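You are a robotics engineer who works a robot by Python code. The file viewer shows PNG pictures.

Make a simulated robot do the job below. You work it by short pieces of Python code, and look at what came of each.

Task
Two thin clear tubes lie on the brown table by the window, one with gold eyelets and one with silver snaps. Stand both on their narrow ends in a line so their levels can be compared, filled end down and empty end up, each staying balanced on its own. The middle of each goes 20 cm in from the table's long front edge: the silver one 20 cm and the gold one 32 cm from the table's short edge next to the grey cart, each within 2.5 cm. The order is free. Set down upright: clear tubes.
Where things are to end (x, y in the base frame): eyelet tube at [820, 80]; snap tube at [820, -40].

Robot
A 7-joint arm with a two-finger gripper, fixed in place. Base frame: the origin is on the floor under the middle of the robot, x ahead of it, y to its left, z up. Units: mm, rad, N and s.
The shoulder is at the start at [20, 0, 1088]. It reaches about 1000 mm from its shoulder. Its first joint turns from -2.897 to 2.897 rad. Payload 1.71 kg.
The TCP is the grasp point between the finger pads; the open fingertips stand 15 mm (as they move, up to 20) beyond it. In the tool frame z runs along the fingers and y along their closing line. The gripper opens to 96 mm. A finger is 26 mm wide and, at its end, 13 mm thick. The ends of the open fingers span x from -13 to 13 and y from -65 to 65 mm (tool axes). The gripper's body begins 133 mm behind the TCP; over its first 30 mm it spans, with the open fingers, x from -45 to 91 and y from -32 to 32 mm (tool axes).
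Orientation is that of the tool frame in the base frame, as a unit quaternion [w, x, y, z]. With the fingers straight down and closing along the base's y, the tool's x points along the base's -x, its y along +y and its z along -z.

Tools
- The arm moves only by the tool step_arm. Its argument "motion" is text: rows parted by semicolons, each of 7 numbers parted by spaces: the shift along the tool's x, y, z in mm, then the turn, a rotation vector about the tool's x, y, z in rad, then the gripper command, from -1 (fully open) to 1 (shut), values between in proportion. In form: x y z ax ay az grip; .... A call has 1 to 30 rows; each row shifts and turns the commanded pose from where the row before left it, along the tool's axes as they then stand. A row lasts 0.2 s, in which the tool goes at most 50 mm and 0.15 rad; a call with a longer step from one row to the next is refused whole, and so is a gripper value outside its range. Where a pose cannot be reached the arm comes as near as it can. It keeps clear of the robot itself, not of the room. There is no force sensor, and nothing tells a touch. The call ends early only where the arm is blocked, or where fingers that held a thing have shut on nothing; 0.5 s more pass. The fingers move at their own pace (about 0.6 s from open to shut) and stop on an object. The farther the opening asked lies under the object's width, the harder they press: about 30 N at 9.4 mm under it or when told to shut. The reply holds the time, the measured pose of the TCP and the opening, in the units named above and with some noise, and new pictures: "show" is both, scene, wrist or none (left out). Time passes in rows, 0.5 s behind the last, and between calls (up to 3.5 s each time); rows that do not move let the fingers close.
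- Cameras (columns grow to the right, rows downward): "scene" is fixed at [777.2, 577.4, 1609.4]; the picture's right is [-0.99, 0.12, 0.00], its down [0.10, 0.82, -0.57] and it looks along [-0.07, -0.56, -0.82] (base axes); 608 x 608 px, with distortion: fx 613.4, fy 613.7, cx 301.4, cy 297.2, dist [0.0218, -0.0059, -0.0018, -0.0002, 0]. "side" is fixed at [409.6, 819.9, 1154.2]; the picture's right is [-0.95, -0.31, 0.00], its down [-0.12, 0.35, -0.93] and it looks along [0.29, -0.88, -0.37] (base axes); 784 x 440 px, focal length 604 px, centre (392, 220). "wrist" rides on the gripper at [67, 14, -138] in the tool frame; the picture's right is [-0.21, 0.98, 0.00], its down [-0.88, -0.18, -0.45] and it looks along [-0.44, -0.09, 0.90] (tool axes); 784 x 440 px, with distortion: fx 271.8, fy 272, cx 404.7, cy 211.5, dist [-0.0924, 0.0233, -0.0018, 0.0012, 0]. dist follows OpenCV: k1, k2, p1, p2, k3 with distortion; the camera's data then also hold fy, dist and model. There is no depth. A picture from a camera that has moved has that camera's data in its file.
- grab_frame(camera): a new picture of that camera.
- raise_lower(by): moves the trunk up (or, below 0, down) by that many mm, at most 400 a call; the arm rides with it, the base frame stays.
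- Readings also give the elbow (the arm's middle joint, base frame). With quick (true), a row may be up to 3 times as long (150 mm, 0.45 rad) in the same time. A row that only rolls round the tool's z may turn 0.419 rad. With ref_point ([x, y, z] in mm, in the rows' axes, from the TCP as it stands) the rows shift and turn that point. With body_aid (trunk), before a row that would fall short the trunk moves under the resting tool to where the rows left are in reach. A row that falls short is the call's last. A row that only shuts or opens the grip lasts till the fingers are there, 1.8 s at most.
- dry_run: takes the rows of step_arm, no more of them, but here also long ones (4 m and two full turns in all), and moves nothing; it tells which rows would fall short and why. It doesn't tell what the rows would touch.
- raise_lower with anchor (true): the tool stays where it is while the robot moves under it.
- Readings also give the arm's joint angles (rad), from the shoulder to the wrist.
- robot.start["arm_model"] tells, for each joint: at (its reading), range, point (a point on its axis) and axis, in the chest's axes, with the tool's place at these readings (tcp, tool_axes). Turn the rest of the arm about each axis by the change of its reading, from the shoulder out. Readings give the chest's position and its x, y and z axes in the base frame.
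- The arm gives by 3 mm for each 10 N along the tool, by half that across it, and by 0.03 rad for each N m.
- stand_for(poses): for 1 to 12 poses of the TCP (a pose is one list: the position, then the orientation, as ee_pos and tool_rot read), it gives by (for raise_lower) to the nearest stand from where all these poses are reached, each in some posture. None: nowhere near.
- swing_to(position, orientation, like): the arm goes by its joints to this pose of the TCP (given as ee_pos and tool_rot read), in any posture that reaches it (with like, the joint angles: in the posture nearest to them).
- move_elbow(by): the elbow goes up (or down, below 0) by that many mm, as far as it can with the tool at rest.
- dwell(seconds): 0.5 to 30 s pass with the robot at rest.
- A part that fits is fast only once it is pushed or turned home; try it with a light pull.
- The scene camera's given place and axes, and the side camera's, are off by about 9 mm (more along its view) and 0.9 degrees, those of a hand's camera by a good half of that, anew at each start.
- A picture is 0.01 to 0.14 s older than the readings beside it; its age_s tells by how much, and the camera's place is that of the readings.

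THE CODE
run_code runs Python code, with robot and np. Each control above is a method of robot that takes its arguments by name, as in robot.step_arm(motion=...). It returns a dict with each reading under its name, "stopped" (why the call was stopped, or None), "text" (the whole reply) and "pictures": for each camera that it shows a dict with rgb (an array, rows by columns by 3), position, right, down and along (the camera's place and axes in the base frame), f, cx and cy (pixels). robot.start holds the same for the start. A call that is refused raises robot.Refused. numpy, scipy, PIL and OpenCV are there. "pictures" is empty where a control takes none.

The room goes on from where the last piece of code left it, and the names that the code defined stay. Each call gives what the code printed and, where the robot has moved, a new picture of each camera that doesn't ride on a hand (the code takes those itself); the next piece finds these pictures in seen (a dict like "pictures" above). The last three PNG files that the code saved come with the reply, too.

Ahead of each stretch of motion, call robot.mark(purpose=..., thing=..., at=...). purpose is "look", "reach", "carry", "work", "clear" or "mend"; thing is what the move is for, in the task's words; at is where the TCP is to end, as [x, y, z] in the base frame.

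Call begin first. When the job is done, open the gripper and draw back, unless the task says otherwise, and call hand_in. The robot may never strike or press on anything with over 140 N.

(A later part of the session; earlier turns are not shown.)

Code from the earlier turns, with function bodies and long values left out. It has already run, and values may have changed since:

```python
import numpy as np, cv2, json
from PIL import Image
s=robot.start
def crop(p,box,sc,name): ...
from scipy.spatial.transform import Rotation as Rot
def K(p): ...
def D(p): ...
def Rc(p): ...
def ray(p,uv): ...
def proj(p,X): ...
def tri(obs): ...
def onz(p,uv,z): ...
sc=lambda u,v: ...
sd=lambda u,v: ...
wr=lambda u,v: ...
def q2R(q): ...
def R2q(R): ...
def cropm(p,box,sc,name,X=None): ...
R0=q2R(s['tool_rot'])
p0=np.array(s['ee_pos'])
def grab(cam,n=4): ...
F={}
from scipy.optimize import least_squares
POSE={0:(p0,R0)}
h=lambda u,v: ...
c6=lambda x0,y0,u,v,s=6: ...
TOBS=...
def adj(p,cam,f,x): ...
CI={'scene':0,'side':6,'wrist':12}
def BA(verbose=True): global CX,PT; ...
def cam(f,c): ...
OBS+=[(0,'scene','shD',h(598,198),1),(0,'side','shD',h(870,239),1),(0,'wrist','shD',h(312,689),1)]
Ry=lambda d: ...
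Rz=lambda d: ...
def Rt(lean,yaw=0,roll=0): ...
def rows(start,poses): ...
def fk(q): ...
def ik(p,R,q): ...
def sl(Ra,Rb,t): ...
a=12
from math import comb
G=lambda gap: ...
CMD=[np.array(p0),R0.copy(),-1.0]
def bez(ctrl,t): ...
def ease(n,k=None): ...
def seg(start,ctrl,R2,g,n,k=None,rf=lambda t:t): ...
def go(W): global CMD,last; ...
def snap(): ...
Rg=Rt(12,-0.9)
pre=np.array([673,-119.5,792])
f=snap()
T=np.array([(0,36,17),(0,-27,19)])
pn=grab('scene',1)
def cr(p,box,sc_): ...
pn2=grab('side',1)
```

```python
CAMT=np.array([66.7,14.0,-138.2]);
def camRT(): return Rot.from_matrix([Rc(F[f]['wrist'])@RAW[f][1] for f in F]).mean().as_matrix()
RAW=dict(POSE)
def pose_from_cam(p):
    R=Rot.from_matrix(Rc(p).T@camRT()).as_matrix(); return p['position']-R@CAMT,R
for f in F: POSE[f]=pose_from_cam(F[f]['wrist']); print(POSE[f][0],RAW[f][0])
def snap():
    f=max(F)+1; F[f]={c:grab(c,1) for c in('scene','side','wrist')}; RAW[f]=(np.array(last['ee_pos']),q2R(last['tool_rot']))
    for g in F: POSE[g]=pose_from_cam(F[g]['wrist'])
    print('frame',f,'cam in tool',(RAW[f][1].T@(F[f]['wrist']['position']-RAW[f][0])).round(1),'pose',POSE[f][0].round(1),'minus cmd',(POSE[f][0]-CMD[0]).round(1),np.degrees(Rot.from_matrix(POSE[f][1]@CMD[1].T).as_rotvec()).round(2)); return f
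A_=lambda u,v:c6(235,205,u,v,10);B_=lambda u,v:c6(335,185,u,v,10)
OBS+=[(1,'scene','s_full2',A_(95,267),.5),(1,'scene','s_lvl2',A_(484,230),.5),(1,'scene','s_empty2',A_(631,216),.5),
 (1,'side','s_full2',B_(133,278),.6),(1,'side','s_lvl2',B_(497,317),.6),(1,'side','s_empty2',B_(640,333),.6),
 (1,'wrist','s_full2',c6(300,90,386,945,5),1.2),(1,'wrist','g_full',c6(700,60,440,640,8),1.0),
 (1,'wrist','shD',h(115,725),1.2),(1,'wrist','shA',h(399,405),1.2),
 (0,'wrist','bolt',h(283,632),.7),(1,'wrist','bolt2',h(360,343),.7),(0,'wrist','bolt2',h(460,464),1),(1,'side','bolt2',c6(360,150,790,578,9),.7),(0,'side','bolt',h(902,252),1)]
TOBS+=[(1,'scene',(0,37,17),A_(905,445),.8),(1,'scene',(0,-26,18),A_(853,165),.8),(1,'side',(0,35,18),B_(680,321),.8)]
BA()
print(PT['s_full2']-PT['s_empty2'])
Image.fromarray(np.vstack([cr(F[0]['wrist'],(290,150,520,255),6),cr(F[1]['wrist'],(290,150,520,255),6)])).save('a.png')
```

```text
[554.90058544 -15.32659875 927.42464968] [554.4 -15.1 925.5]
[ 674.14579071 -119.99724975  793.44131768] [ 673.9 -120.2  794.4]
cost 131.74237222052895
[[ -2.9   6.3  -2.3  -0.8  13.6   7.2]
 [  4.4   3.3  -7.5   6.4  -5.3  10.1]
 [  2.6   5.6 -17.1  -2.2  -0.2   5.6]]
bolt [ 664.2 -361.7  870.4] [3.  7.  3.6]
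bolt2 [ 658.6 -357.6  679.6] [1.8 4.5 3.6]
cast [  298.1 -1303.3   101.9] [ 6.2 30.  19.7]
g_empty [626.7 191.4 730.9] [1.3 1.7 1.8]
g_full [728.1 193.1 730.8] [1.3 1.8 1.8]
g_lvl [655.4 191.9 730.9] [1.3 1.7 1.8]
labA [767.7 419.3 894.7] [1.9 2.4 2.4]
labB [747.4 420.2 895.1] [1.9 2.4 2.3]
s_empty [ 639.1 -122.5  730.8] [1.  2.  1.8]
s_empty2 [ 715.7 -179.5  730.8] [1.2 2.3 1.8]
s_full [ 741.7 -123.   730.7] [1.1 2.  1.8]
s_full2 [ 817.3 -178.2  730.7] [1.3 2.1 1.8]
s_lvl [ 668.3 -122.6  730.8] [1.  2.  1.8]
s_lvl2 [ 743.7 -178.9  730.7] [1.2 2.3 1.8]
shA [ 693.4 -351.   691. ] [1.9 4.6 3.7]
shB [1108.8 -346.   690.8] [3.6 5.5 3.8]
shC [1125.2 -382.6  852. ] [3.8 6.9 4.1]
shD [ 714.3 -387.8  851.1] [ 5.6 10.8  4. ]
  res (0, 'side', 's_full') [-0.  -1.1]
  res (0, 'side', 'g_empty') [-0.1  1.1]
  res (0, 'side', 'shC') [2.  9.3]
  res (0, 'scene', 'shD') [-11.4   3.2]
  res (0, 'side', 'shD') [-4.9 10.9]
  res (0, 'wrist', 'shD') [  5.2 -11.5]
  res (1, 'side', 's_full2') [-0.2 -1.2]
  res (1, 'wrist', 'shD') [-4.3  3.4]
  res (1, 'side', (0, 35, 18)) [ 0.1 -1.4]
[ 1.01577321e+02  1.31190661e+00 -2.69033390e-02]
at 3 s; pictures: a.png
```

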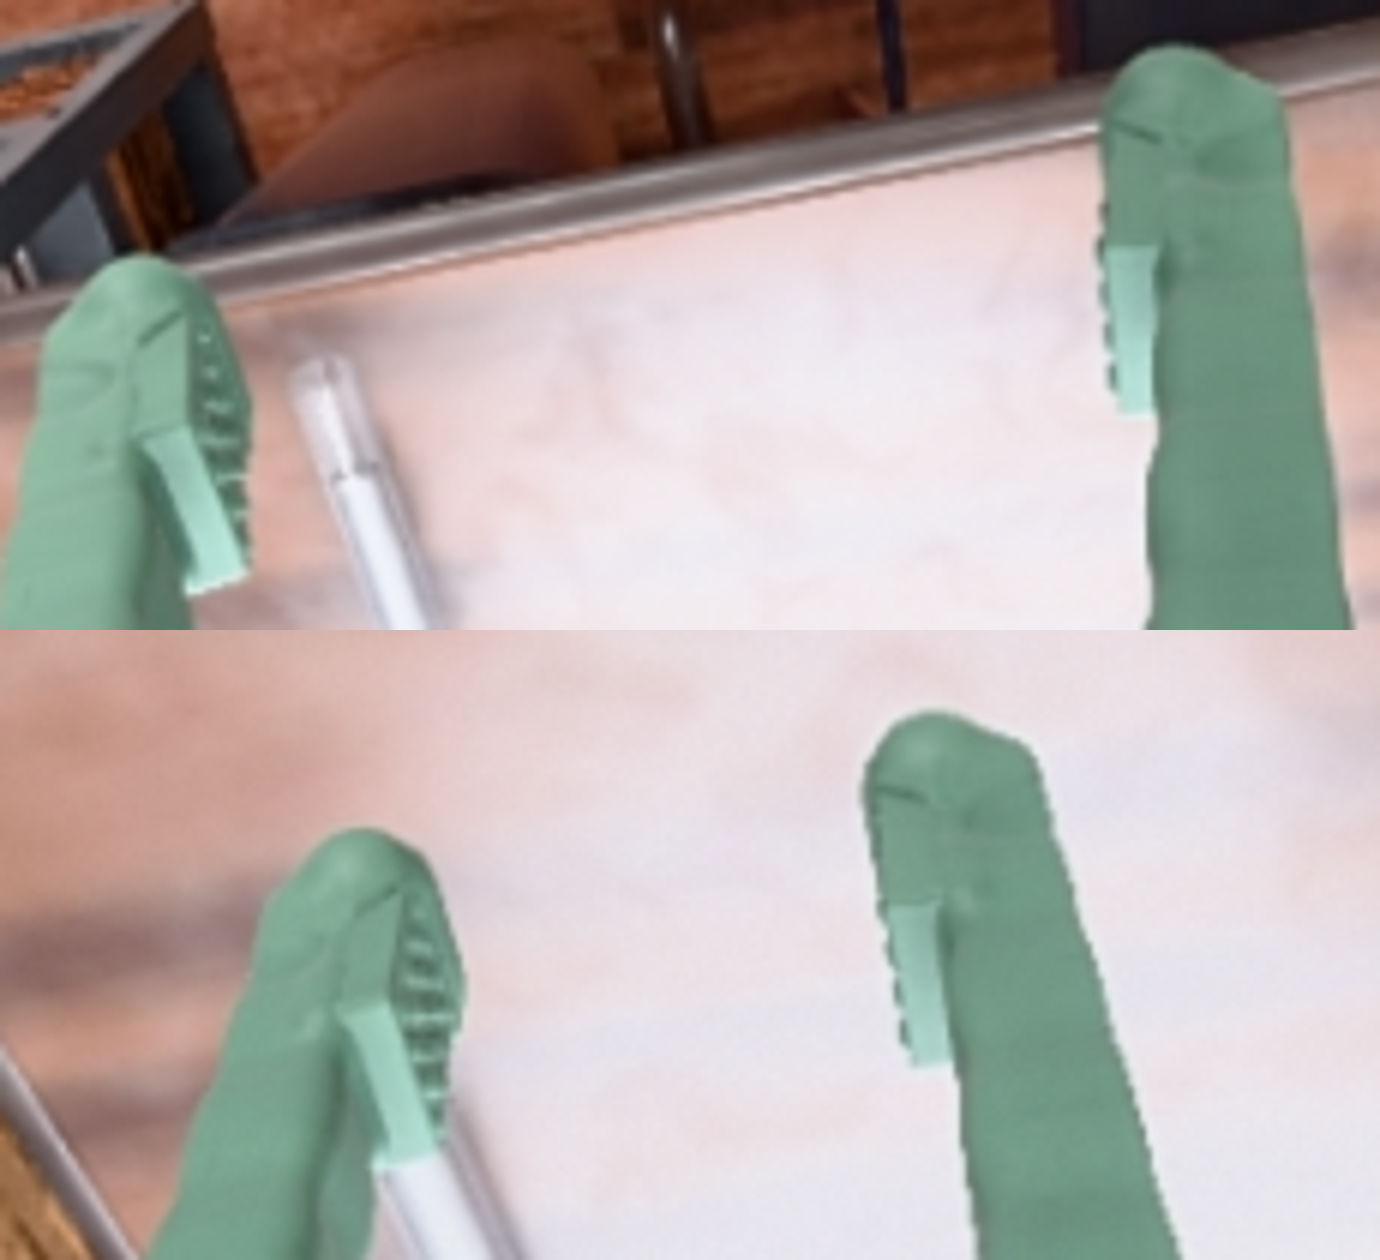

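```python
OBS=[o for o in OBS if not(o[0]==1 and o[2]=='shD')]
C_=lambda u,v:c6(290,150,u,v,6)
SYM=[(0,0,(1,-1),C_(190,426)),(0,0,(-1,-1),C_(246,574)),(0,0,(1,1),C_(1106,247)),(0,0,(-1,1),C_(1121,412)),
     (1,1,(1,-1),C_(388,373)),(1,1,(-1,-1),C_(441,524)),(1,1,(1,1),C_(888,276)),(1,1,(-1,1),C_(915,435)),
     (1,2,(1,-1),h(598,848)),(1,2,(1,1),h(938,817))]
SYMP=np.array([[8,44,-15],[8,22.7,-12],[12,14,-122.]]);SYMS=np.array([[2,2,3],[2,1,3],[8,8,10.]])
def BA(verbose=True):
    global CX,PT,SY
    names=sorted({o[2] for o in OBS});N=27
    x0=np.zeros(N+3*len(names));x0[:18]=CX;x0[18:27]=SYMP.ravel()
    for i,n in enumerate(names): x0[N+3*i:N+3+3*i]=tri([(cam(o[0],o[1]),o[3]) for o in OBS if o[2]==n])[0]
    def res(x):
        r=[]
        for c,i in CI.items():
            k=.58 if c=='wrist' else 1
            r+=list(x[i:i+3]/(np.array([6,6,12])*k))+list(x[i+3:i+6]/(11*k))
        pt={n:x[N+3*i:N+3+3*i] for i,n in enumerate(names)}
        C={}
        def cam(f,c):
            if (f,c) not in C: C[f,c]=adj(F[f][c],c,f,x[CI[c]:CI[c]+6])
            return C[f,c]
        for f,c,n,uv,sg in OBS: r+=list((proj(cam(f,c),pt[n])[0]-uv)/sg)
        for f,c,t,uv,sg in TOBS: r+=list((proj(cam(f,c),POSE[f][0]+POSE[f][1]@np.array(t))[0]-uv)/sg)
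        sy=x[18:27].reshape(3,3)
        for f,i,(a,b),uv in SYM: r+=list((proj(cam(f,'wrist'),POSE[f][0]+POSE[f][1]@(sy[i]*[a,b,1]))[0]-uv)/(.7 if i<2 else 2))
        r+=list(((sy-SYMP)/SYMS).ravel())
        zs=np.array([pt[n][2] for n in names if n[:2] in('s_','g_')]); r+=list((zs-zs.mean())/.3)
        r+=[(pt['shA'][2]-pt['shB'][2])/1,(pt['shC'][2]-pt['shD'][2])/1]
        return np.array(r)
    o=least_squares(res,x0,loss='soft_l1',f_scale=2)
    sd_=np.sqrt(np.diag(np.linalg.inv(o.jac.T@o.jac)))
    CX=o.x[:18];SY=o.x[18:27].reshape(3,3);PT={n:o.x[N+3*i:N+3+3*i] for i,n in enumerate(names)}
    if verbose:
        print('cost',o.cost); print(CX.reshape(3,6).round(1));print(SY.round(1))
        for i,n in enumerate(names): print(n,PT[n].round(1),sd_[N+3*i:N+3+3*i].round(1))
        r=o.fun[18:]
        for i,ob in enumerate(OBS+TOBS+SYM):
            if abs(r[2*i:2*i+2]).max()>1.8: print('  res',ob[:3],(r[2*i:2*i+2]).round(1))
BA()
for a in(12,15,18,22):
    Rg_=Rt(a,.7);Rp1=Rt(90-a,-25,180)
    g=np.array([765,-178,731])-Rg_[:,2]*12
    W=[(g+[-8,0,35],Rg_,0),(g,Rg_,0),(g+[-8,10,40],Rg_,0),([745,-130,820],sl(Rg_,Rp1,.33),0),([775,-70,840],sl(Rg_,Rp1,.66),0),([808,-37,810],Rp1,0),([808,-37,776],Rp1,0)]
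    print(a,robot.dry_run(motion=rows(CMD[:2],W))['text'])
    q=last['joint angles']
    for p,R,_ in W:
        q,e=ik(np.array(p,float)-[13,0,-10],R,q);J=fk(q)[2];print(np.round(p),q.round(2),round(e,3),J[3].round(),J[5].round())
print(fk(last['joint angles'])[0])
```

```text
cost 22.948093410785958
[[ -4.7  -0.7   0.7   5.5  12.2  -6.2]
 [  1.8   3.5  -8.4   5.3  -8.   -2.4]
 [  3.3   2.7 -13.5   6.4  -2.5  -4.4]]
[[   8.4   42.6  -19.4]
 [   8.4   23.4  -16.5]
 [   9.7   18.3 -123.1]]
bolt [ 657.4 -350.3  872.5] [2.8 6.2 3.3]
bolt2 [ 656.2 -347.2  683.3] [1.6 3.8 3.3]
cast [  298.9 -1263.3   114.2] [ 5.8 27.4 18.5]
g_empty [629.4 191.3 731.9] [1.1 1.1 1.3]
g_full [731.  191.7 731.8] [1.1 1.3 1.3]
g_lvl [658.1 191.6 731.9] [1.1 1.1 1.3]
labA [772.  416.  896.1] [1.8 2.2 2.1]
labB [751.7 417.1 896.3] [1.8 2.2 2.1]
s_empty [ 638.6 -119.8  731.9] [1.  1.2 1.3]
s_empty2 [ 714.4 -178.1  731.9] [1.1 1.7 1.3]
s_full [ 740.9 -121.8  731.9] [1.1 1.3 1.3]
s_full2 [ 815.7 -177.7  731.9] [1.3 1.4 1.3]
s_lvl [ 667.7 -120.3  731.9] [0.9 1.2 1.3]
s_lvl2 [ 742.3 -177.9  731.9] [1.2 1.7 1.3]
shA [ 689.6 -340.7  695.7] [1.8 3.6 3.1]
shB [1104.2 -346.   695.7] [3.3 4.8 3.1]
shC [1101.8 -345.6  886.2] [3.  4.3 2.1]
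shD [ 691.5 -343.4  886.1] [1.7 3.5 2. ]
12 every row is in reach
[ 755. -178.  778.] [ 0.26  1.21 -0.    0.96  0.08  0.78 -0.33] 0.0 [ 397. -100. 1195.] [ 688. -179. 1039.]
[ 763. -178.  743.] [ 0.26  1.29 -0.    0.87  0.08  0.78 -0.32] 0.0 [ 405. -101. 1161.] [ 696. -179. 1004.]
[ 755. -168.  783.] [ 0.24  1.19 -0.01  0.98  0.08  0.77 -0.31] 0.0 [ 397.  -94. 1202.] [ 688. -169. 1044.]
[ 745 -130  820] [-0.16  1.11 -0.33  1.22 -0.38  0.63 -0.42] 0.0 [ 394.   49. 1235.] [ 671.   -6. 1047.]
[775 -70 840] [-0.59  1.29 -0.76  1.38 -0.85  0.39 -0.37] 0.0 [ 362.  199. 1174.] [622. 104. 977.]
[808 -37 810] [-0.84  2.26 -1.85  1.52 -0.65 -0.39 -0.21] 0.0 [260. 210. 839.] [567.  69. 873.]
[808 -37 776] [-0.83  2.29 -1.81  1.46 -0.65 -0.32 -0.18] 0.0 [256. 204. 830.] [567.  69. 839.]
15 every row is in reach
[ 754. -178.  778.] [ 0.27  1.17  0.02  1.05  0.09  0.67 -0.35] 0.0 [ 392. -104. 1209.] [ 674. -179. 1036.]
[ 762. -178.  743.] [ 0.27  1.26  0.02  0.97  0.09  0.67 -0.34] 0.0 [ 401. -105. 1176.] [ 682. -179. 1001.]
[ 754. -168.  783.] [ 0.26  1.16  0.01  1.07  0.09  0.67 -0.33] 0.0 [ 391.  -98. 1215.] [ 674. -169. 1041.]
[ 745 -130  820] [-0.15  1.08 -0.33  1.27 -0.36  0.55 -0.44] 0.0 [ 390.   45. 1245.] [ 661.  -15. 1048.]
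[775 -70 840] [-0.59  1.27 -0.77  1.41 -0.82  0.32 -0.42] 0.0 [ 361.  196. 1182.] [619.  95. 986.]
[808 -37 810] [-0.85  2.18 -1.76  1.53 -0.61 -0.42 -0.35] 0.0 [270. 226. 864.] [570.  68. 887.]
[808 -37 776] [-0.84  2.21 -1.74  1.47 -0.6  -0.35 -0.33] 0.0 [265. 218. 851.] [570.  68. 853.]
18 every row is in reach
[ 753. -178.  777.] [ 0.29  1.14  0.04  1.13  0.1   0.57 -0.37] 0.0 [ 387. -109. 1220.] [ 661. -179. 1032.]
[ 761. -178.  742.] [ 0.29  1.23  0.04  1.05  0.1   0.56 -0.37] 0.0 [ 396. -110. 1187.] [ 669. -179.  997.]
[ 753. -168.  782.] [ 0.28  1.13  0.03  1.15  0.1   0.57 -0.35] 0.0 [ 386. -102. 1225.] [ 661. -169. 1037.]
[ 745 -130  820] [-0.14  1.06 -0.32  1.32 -0.35  0.47 -0.46] 0.0 [ 387.   40. 1253.] [ 651.  -24. 1050.]
[775 -70 840] [-0.58  1.24 -0.77  1.43 -0.78  0.26 -0.48] 0.0 [ 361.  192. 1191.] [617.  85. 995.]
[808 -37 810] [-0.85  2.08 -1.67  1.53 -0.59 -0.43 -0.49] 0.0 [282. 240. 894.] [573.  66. 899.]
[808 -37 776] [-0.85  2.13 -1.65  1.48 -0.56 -0.38 -0.47] 0.0 [277. 232. 878.] [573.  66. 865.]
22 every row is in reach
[ 753. -178.  777.] [ 0.32  1.11  0.08  1.22  0.11  0.44 -0.4 ] 0.0 [ 380. -117. 1231.] [ 643. -179. 1025.]
[ 761. -178.  742.] [ 0.32  1.2   0.08  1.15  0.11  0.43 -0.4 ] 0.0 [ 391. -118. 1199.] [ 651. -179.  990.]
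[ 753. -168.  782.] [ 0.3   1.1   0.07  1.24  0.11  0.44 -0.38] 0.0 [ 380. -110. 1236.] [ 643. -169. 1030.]
[ 745 -130  820] [-0.12  1.03 -0.31  1.38 -0.31  0.37 -0.51] 0.0 [ 383.   32. 1264.] [ 638.  -36. 1050.]
[775 -70 840] [-0.56  1.21 -0.76  1.46 -0.71  0.18 -0.58] 0.0 [ 362.  182. 1204.] [ 614.   71. 1006.]
[808 -37 810] [-0.84  1.94 -1.55  1.53 -0.58 -0.44 -0.68] 0.0 [299. 254. 942.] [579.  64. 916.]
[808 -37 776] [-0.83  1.99 -1.53  1.49 -0.54 -0.39 -0.66] 0.0 [295. 245. 921.] [579.  64. 882.]
[ 660.95271697 -119.66756354  805.21198077]
at 3 s; pictures: scene, side
```

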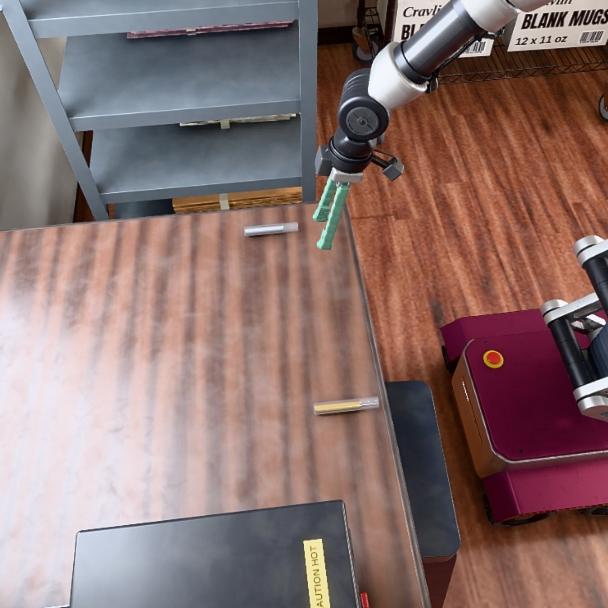

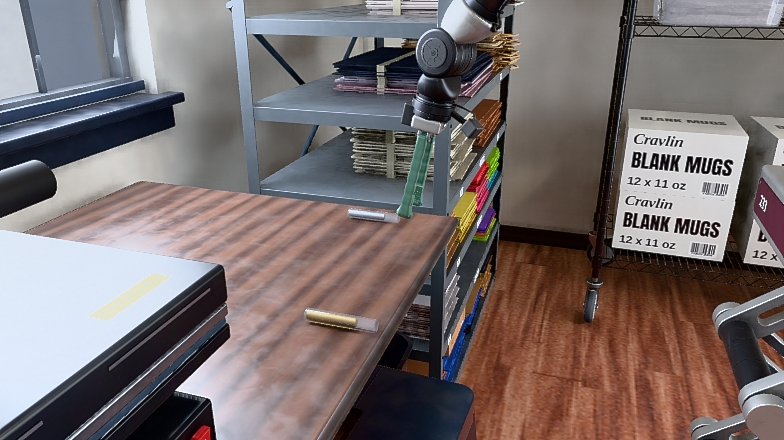

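```python
CMD[0]=CMD[0]+[.8,-.35,1.7]
Rg=Rt(15,0.2)
pre=np.array([753,-178,773.])
robot.mark(purpose='reach',thing='snap tube (silver)',at=pre.tolist())
go(seg(CMD,[[742,-174,797],pre],Rg,G(48),6))
f=snap()
cropm(cam(f,'wrist'),(310,70,500,300),5,'a.png',[PT[k] for k in('s_full2','s_lvl2','s_empty2')])
T=np.array([(0,35,18),(0,-26,18)])
cropm(cam(f,'side'),(330,160,430,240),10,'b.png',POSE[f][0]+T@POSE[f][1].T)
cropm(cam(f,'scene'),(230,180,330,260),10,'c.png',POSE[f][0]+T@POSE[f][1].T)
```

```text
clock: 4.8
ee_pos: [750.8, -177.7, 773.5]
tool_rot: [0.128, -0.002, 0.992, -0.002]
finger_gap: 47.2
joint angles: [0.274, 1.159, 0.016, 1.087, 0.094, 0.634, -0.346]
elbow: [390.9, -103.1, 1214.3]
joints allow a turn about the tool's z of: [3.84, -3.142]
trunk travel left (down, up): [-167.0, 219.0]
chest position: [18.2, -0.1, 1087.2]
chest axes: [[0.9999, 0.0, -0.0166], [0.0, 1.0, 0.0], [0.0166, 0.0, 0.9999]]
stopped None
err [-2.2  0.3  0.5] [-0.26  0.29 -0.  ]
[0. 0. 0.] [ 651.6 -164.8  891.4]
frame 2 cam in tool [  66.    12.7 -139.3] pose [ 751.2 -178.7  774.7] minus cmd [-1.8 -0.7  1.7] [-0.19  0.31  0.1 ]
at 5 s; pictures: scene, side, a.png, b.png, c.png
```

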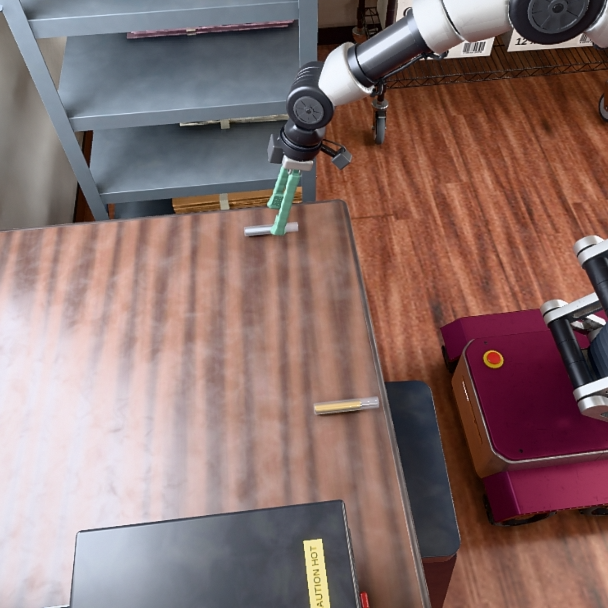

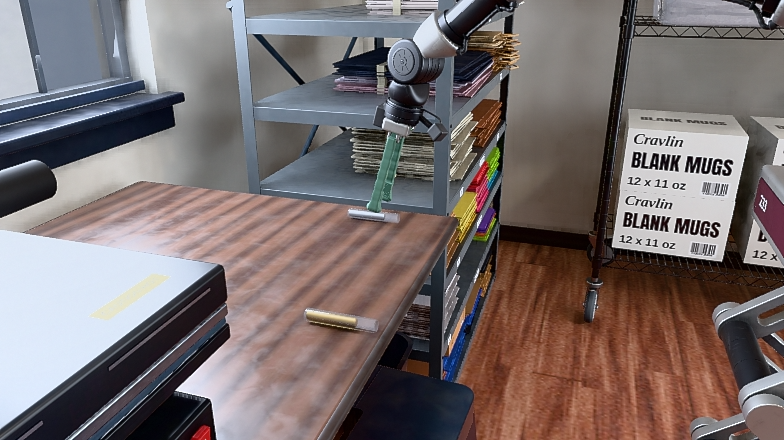

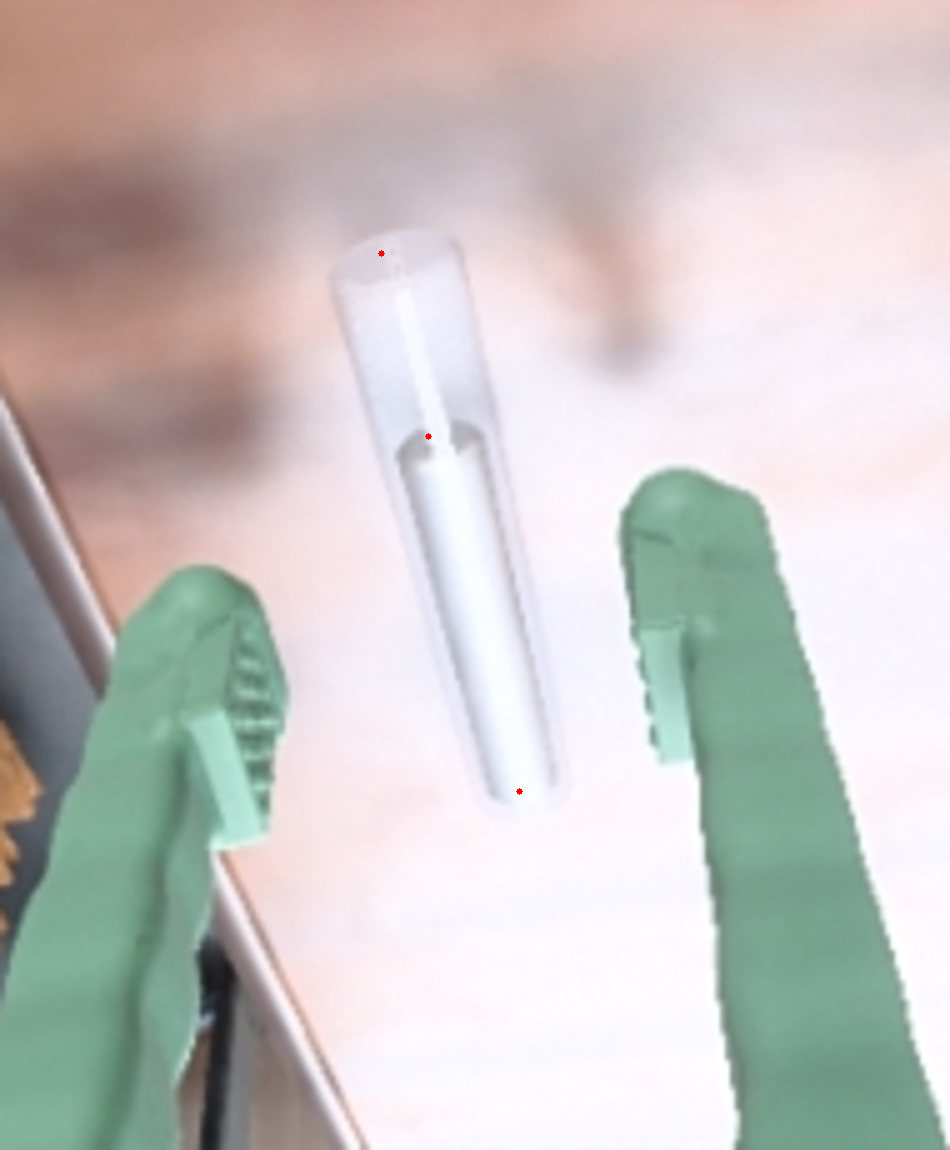

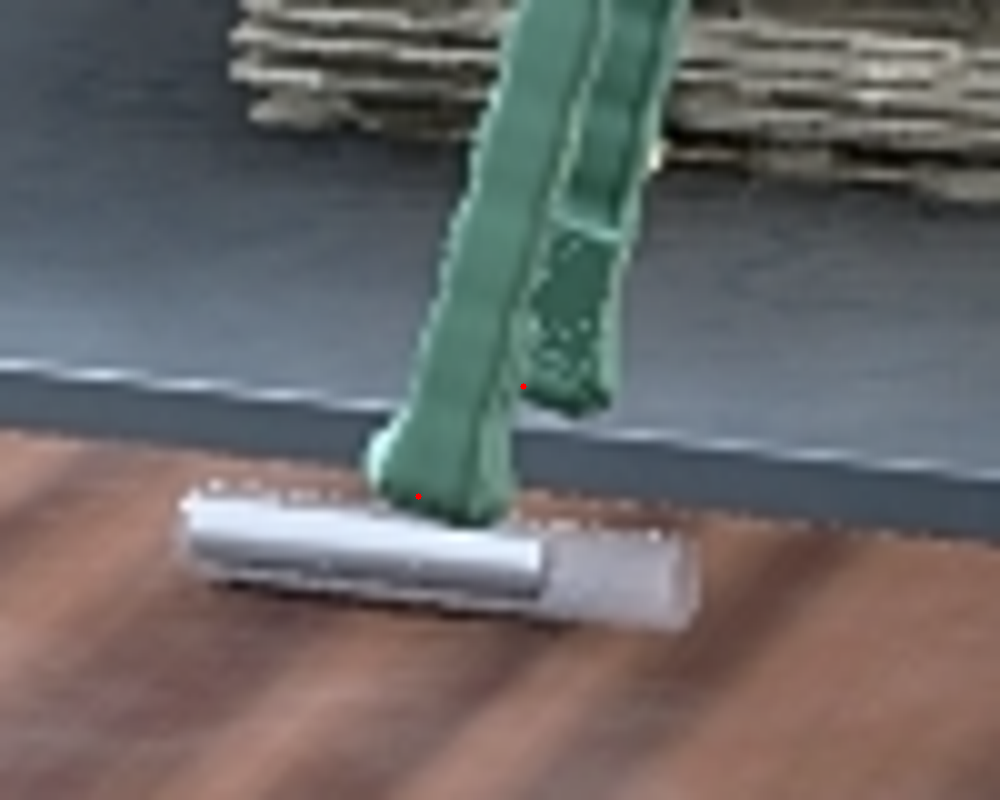

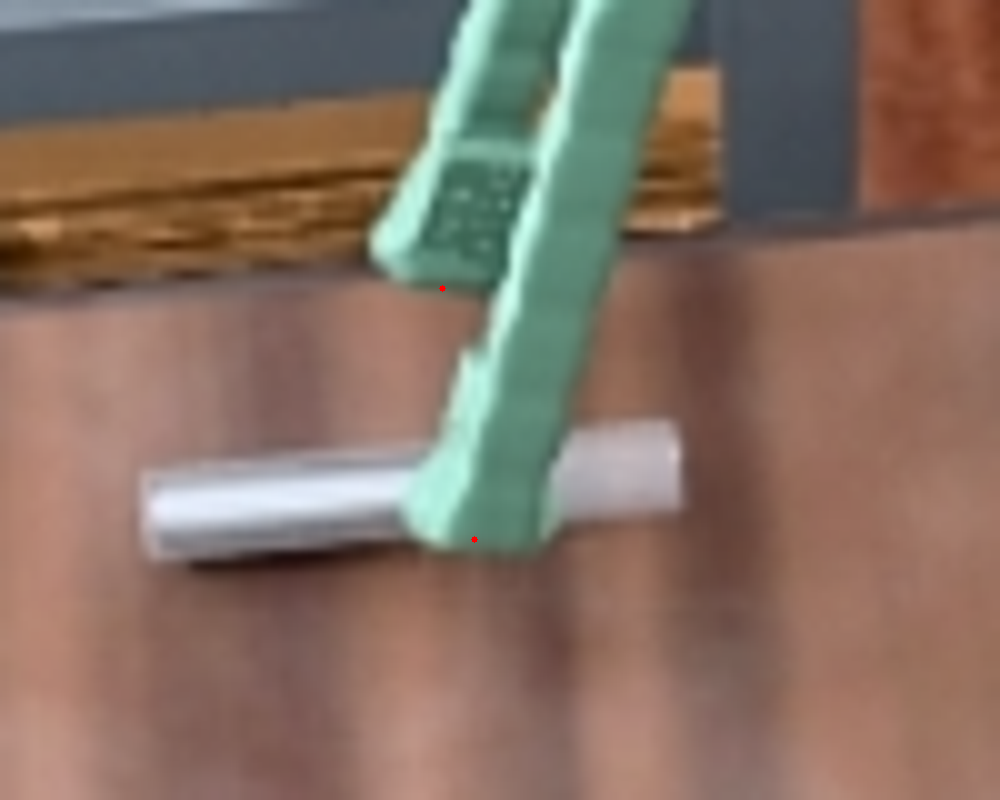

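```python
E_=lambda u,v:c6(310,70,u,v,5)
OBS+=[(2,'wrist','s_empty2',E_(396,259),.4),(2,'wrist','s_lvl2',E_(441,442),.4),(2,'wrist','s_full2',E_(525,796),.8)]
TOBS+=[(2,'scene',(0,36,18),c6(230,180,490,551,10),.6),(2,'scene',(0,-26,18),c6(230,180,455,288,10),.8),(2,'side',(0,35,18),c6(330,160,428,513,10),.6)]
BA()
print(PT['s_full2']-PT['s_empty2'])
c=cam(2,'wrist');z=PT['s_empty2'][2]
print('dia',np.linalg.norm(onz(c,E_(331,275),z)-onz(c,E_(463,246),z)))
def tipmodel(gap):
    # capsule tips
    P=[];zc=13.5-5*(gap/96)**2
    for sy in(1,-1):
        for t in np.linspace(0,np.pi,7):
            P.append((6.5*np.sign(np.cos(t)+1e-9)+6.5*np.cos(t),sy*(gap/2*1.08+6.5),zc+6.5*np.sin(t)))
    return np.array(P)
T=np.vstack([tipmodel(47.2),[SY[1]*[a,b,1] for a in(1,-1) for b in (1,-1)],[(0,45,-256),(0,32,-133)]])
cropm(cam(f,'side'),(340,40,460,230),6,'b.png',POSE[f][0]+T@POSE[f][1].T)
cropm(cam(f,'scene'),(230,80,360,250),7,'c.png',POSE[f][0]+T@POSE[f][1].T)
cropm(cam(f,'wrist'),(310,70,500,300),5,'a.png',np.vstack([POSE[f][0]+T[:-2]@POSE[f][1].T,[PT[k] for k in('s_full2','s_lvl2','s_empty2')]]))
```

```text
cost 29.44328221245395
[[ -1.7  -2.5  -0.9   6.9  16.   -6.9]
 [  3.4   3.2  -8.3   4.3  -5.5  -5.2]
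 [  2.6   3.1 -14.2   9.2  -5.8  -3.8]]
[[   8.3   42.3  -21.1]
 [   8.4   23.3  -18.3]
 [  11.1   17.9 -124.8]]
bolt [ 658.2 -349.2  873.7] [2.8 6.  3.2]
bolt2 [ 657.2 -346.4  684.8] [1.5 3.6 3.1]
cast [  305.2 -1257.1   116.4] [ 5.2 26.  18. ]
g_empty [630.2 191.8 733.7] [1.  1.  0.9]
g_full [731.5 192.3 733.5] [1.  1.2 0.9]
g_lvl [658.8 192.1 733.6] [1.  1.  0.9]
labA [771.7 416.4 898. ] [1.7 1.9 2. ]
labB [751.4 417.4 898.1] [1.7 1.9 2. ]
s_empty [ 639.8 -119.1  733.6] [0.9 1.  0.9]
s_empty2 [ 715.7 -176.5  733.6] [0.7 0.4 0.9]
s_full [ 742.  -121.1  733.6] [0.9 1.  0.9]
s_full2 [ 816.9 -177.   733.6] [0.9 0.7 0.9]
s_lvl [ 668.9 -119.6  733.6] [0.8 0.9 0.9]
s_lvl2 [ 743.7 -176.5  733.7] [0.7 0.4 0.9]
shA [ 690.5 -339.5  697.6] [1.7 3.3 2.8]
shB [1106.2 -345.8  697.6] [2.8 4.4 2.9]
shC [1103.3 -346.   887.8] [2.5 4.  2. ]
shD [ 692.2 -342.3  887.6] [1.6 3.2 1.9]
  res (1, 'wrist', 'g_full') [0.6 1.9]
[ 1.01212113e+02 -4.76362202e-01 -2.70567965e-02]
dia 17.677968413590524
at 5 s; pictures: b.png, c.png, a.png
```

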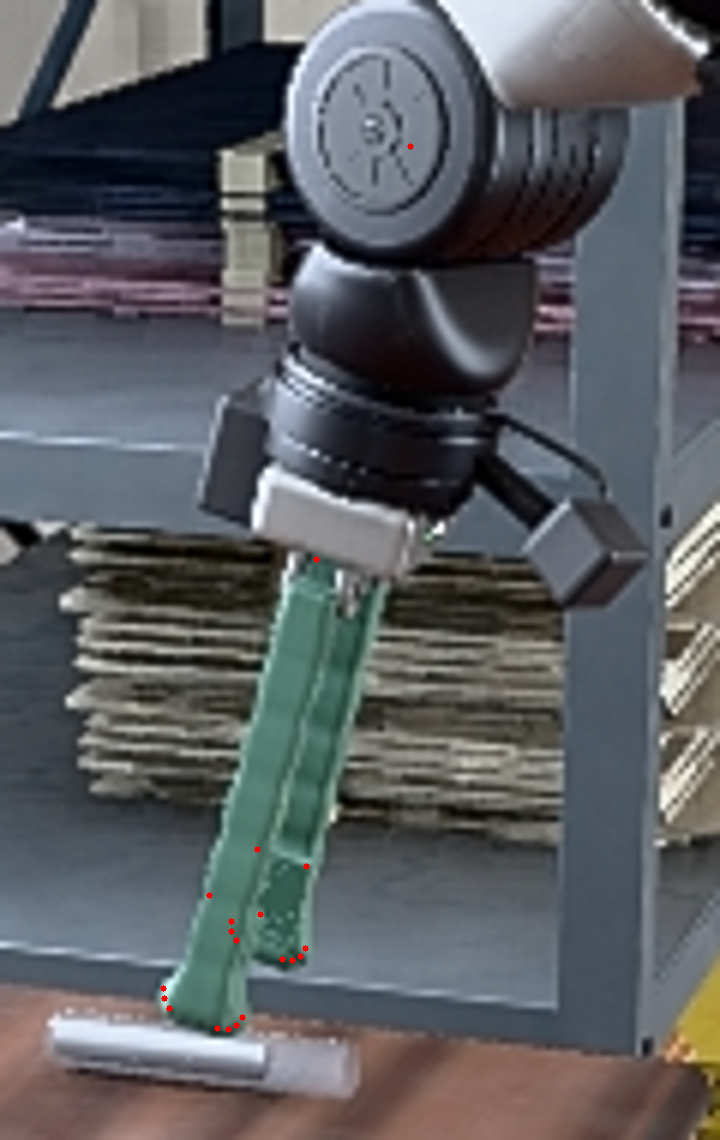

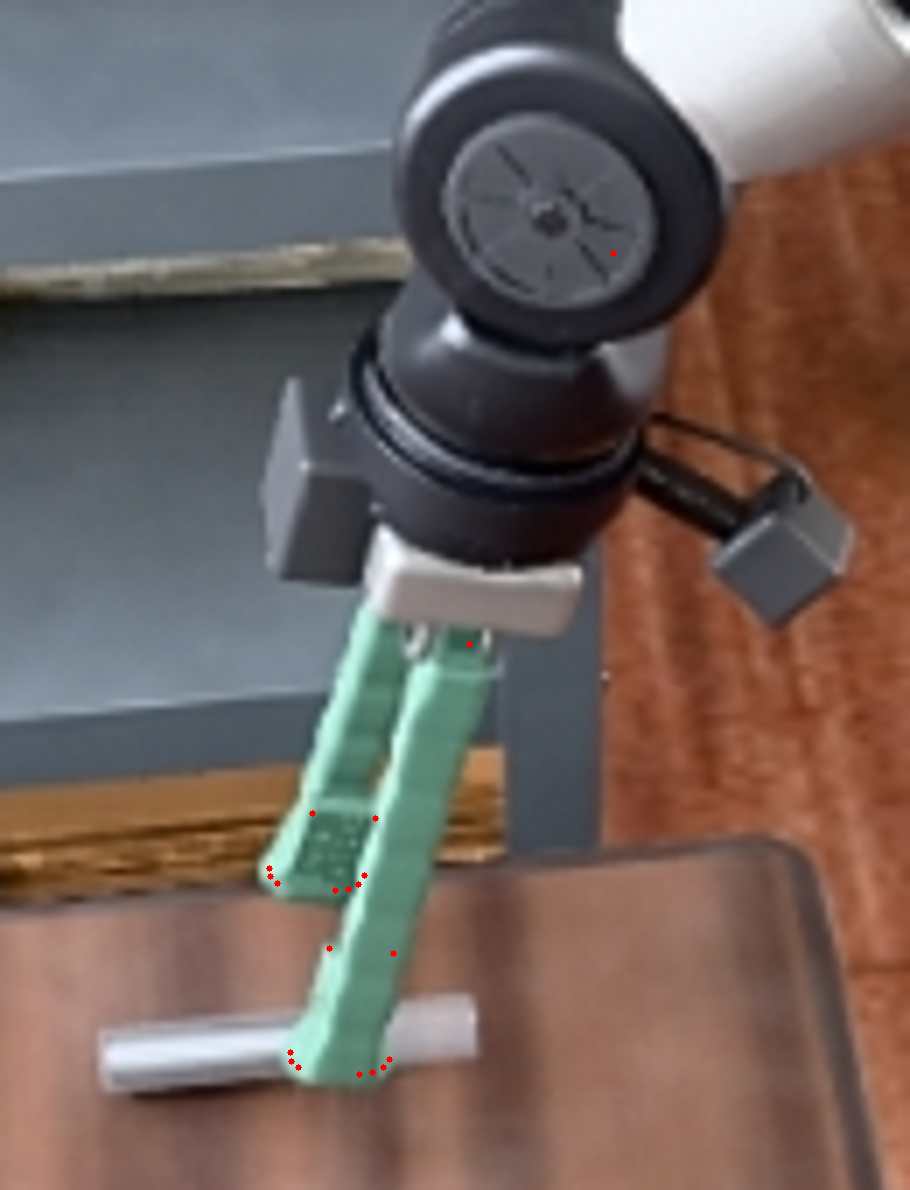

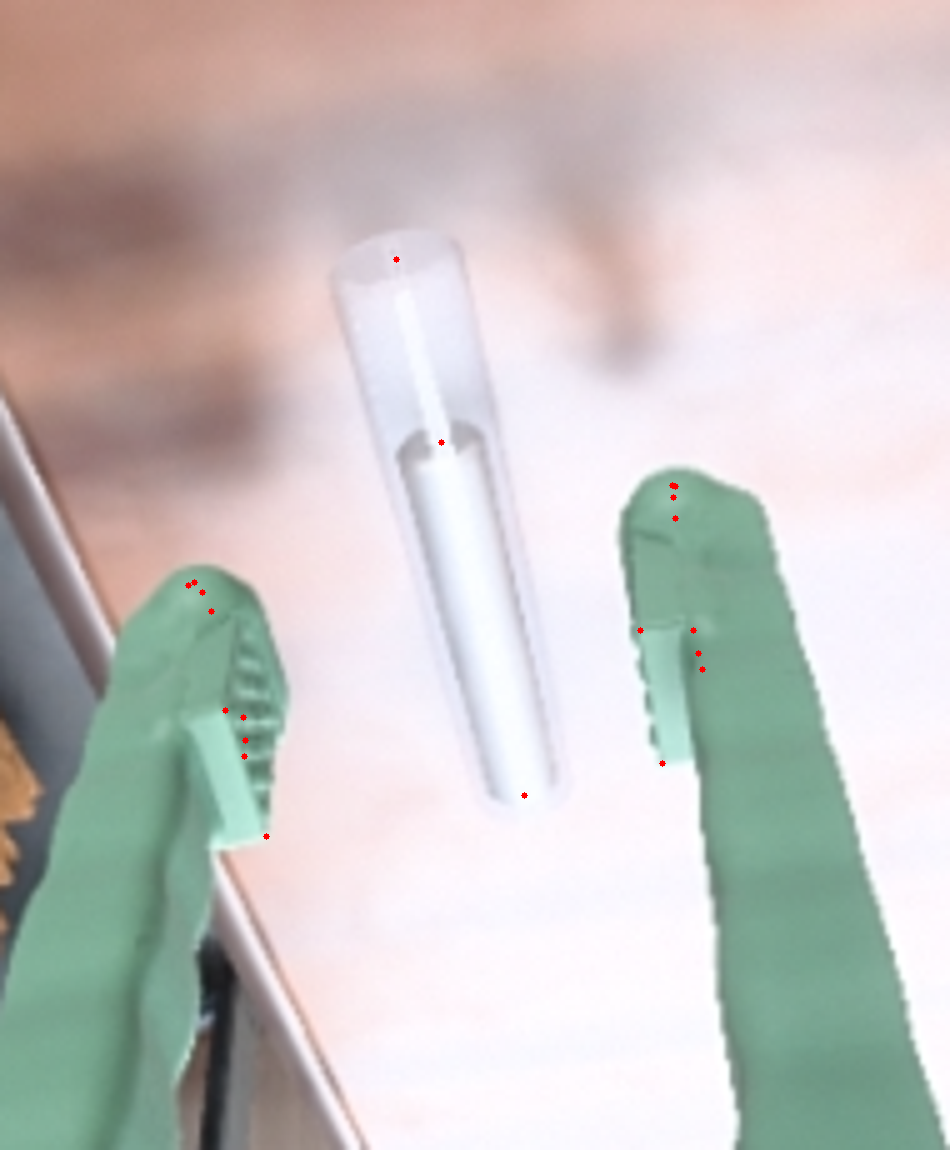

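```python
Rg=Rt(15,-0.2)
gp=np.array([762.5,-176.4,746.4])
robot.mark(purpose='reach',thing='snap tube (silver)',at=gp.tolist())
go(seg(CMD,[gp],Rg,G(34),5,2))
f=snap()
def show3(f,PW,bw=(310,40,500,300),bs=(330,160,430,240),bc=(230,180,330,260),gap=None,ss=10):
    T=POSE[f][0]+tipmodel(gap or last['finger_gap'])@POSE[f][1].T
    cropm(cam(f,'wrist'),bw,4,'a.png',PW)
    cropm(cam(f,'side'),bs,ss,'b.png',np.vstack([T,PW]))
    cropm(cam(f,'scene'),bc,ss,'c.png',np.vstack([T,PW]))
show3(f,[PT[k] for k in('s_full2','s_lvl2','s_empty2')])
```

```text
clock: 6.3
ee_pos: [760.6, -176.9, 746.6]
tool_rot: [0.129, 0.0, 0.992, 0.0]
finger_gap: 35.8
joint angles: [0.269, 1.234, 0.014, 1.002, 0.096, 0.642, -0.337]
elbow: [399.0, -103.5, 1184.2]
joints allow a turn about the tool's z of: [3.665, -3.142]
trunk travel left (down, up): [-167.0, 219.0]
chest position: [18.3, -0.1, 1087.2]
chest axes: [[0.9999, 0.0, -0.0168], [0.0, 1.0, 0.0], [0.0168, 0.0, 0.9999]]
stopped None
err [-1.9 -0.5  0.2] [0.   0.18 0.2 ]
[0. 0. 0.] [ 661.4 -163.3  864.4]
frame 3 cam in tool [  65.8   13.6 -139.3] pose [ 761.2 -177.1  747.8] minus cmd [-1.3 -0.7  1.4] [0.07 0.21 0.26]
at 6 s; pictures: scene, side, a.png, b.png, c.png
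```

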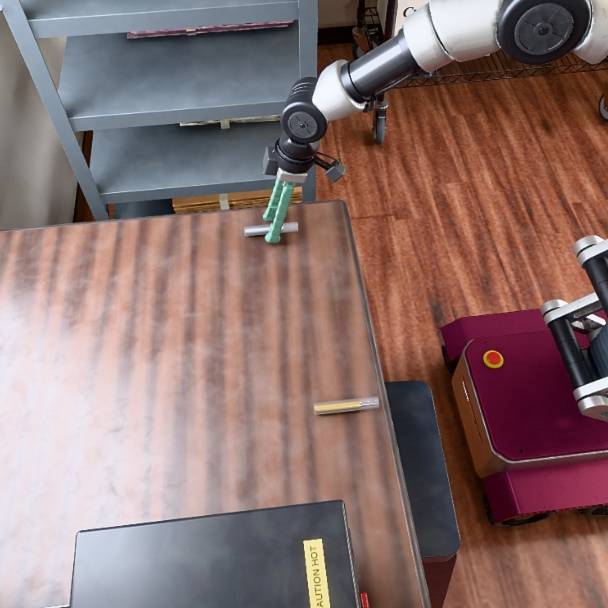

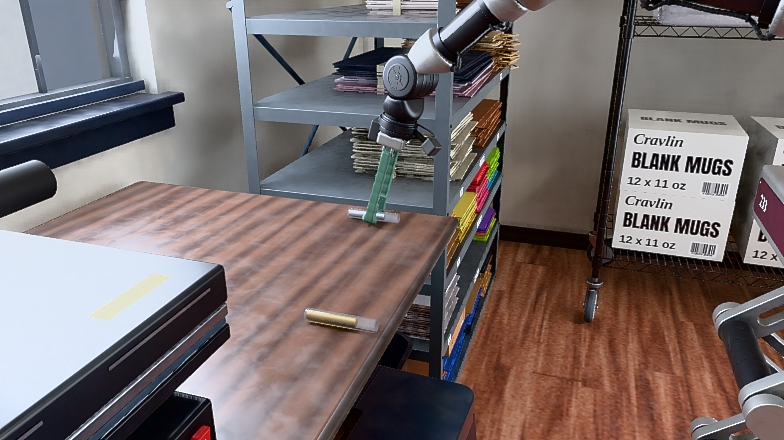

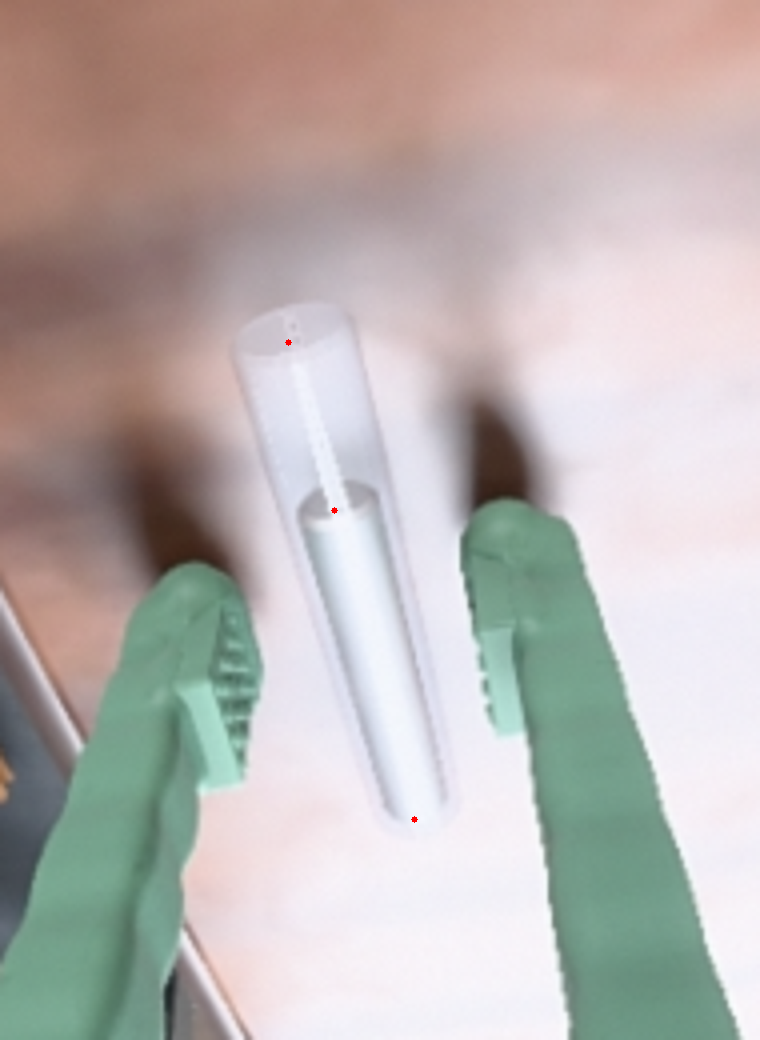

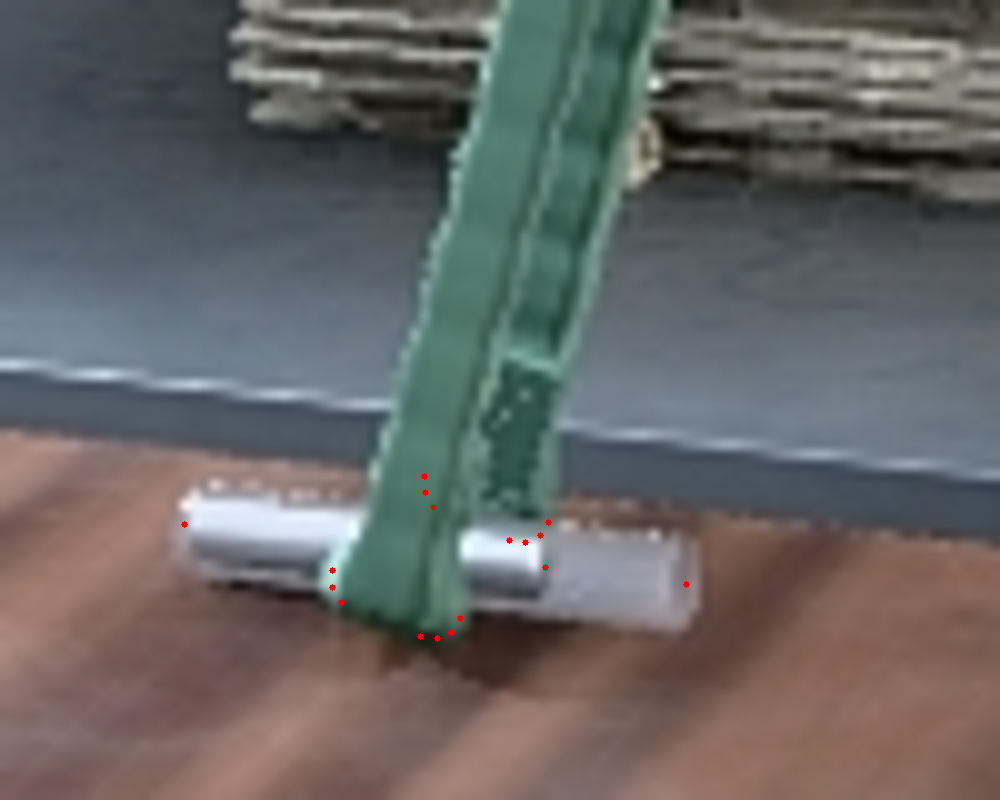

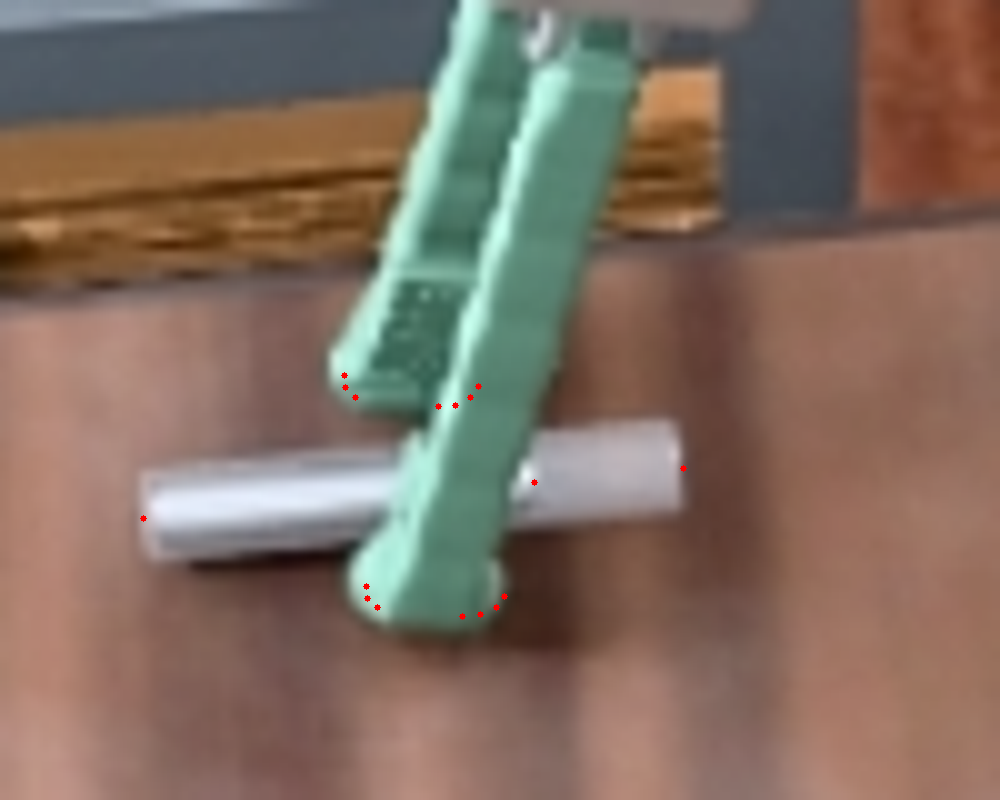

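```python
gp=CMD[0]+[0,0,-0.8]
robot.mark(purpose='reach',thing='snap tube (silver)',at=gp.tolist())
go([(gp,Rg,G(26)),(gp,Rg,G(12.3))])
f=snap()
show3(f,[PT[k] for k in('s_full2','s_lvl2','s_empty2')])
```

```text
clock: 7.2
ee_pos: [760.1, -177.3, 747.7]
tool_rot: [0.131, -0.002, 0.991, -0.001]
finger_gap: 17.2
joint angles: [0.269, 1.229, 0.014, 1.016, 0.096, 0.63, -0.339]
elbow: [397.2, -104.2, 1187.4]
joints allow a turn about the tool's z of: [3.665, -3.142]
trunk travel left (down, up): [-167.0, 219.0]
chest position: [18.3, -0.1, 1087.2]
chest axes: [[0.9999, 0.0, -0.0167], [0.0, 1.0, 0.0], [0.0167, 0.0, 0.9999]]
stopped None
err [-2.4 -0.9  2.1] [-0.14 -0.06  0.41]
[0. 0. 0.] [ 659.  -161.7  864.7]
frame 4 cam in tool [  67.2   15.7 -139.3] pose [ 759.2 -175.9  748.5] minus cmd [-3.3  0.5  2.9] [-0.19  0.03  0.33]
at 7 s; pictures: scene, side, a.png, b.png, c.png
```

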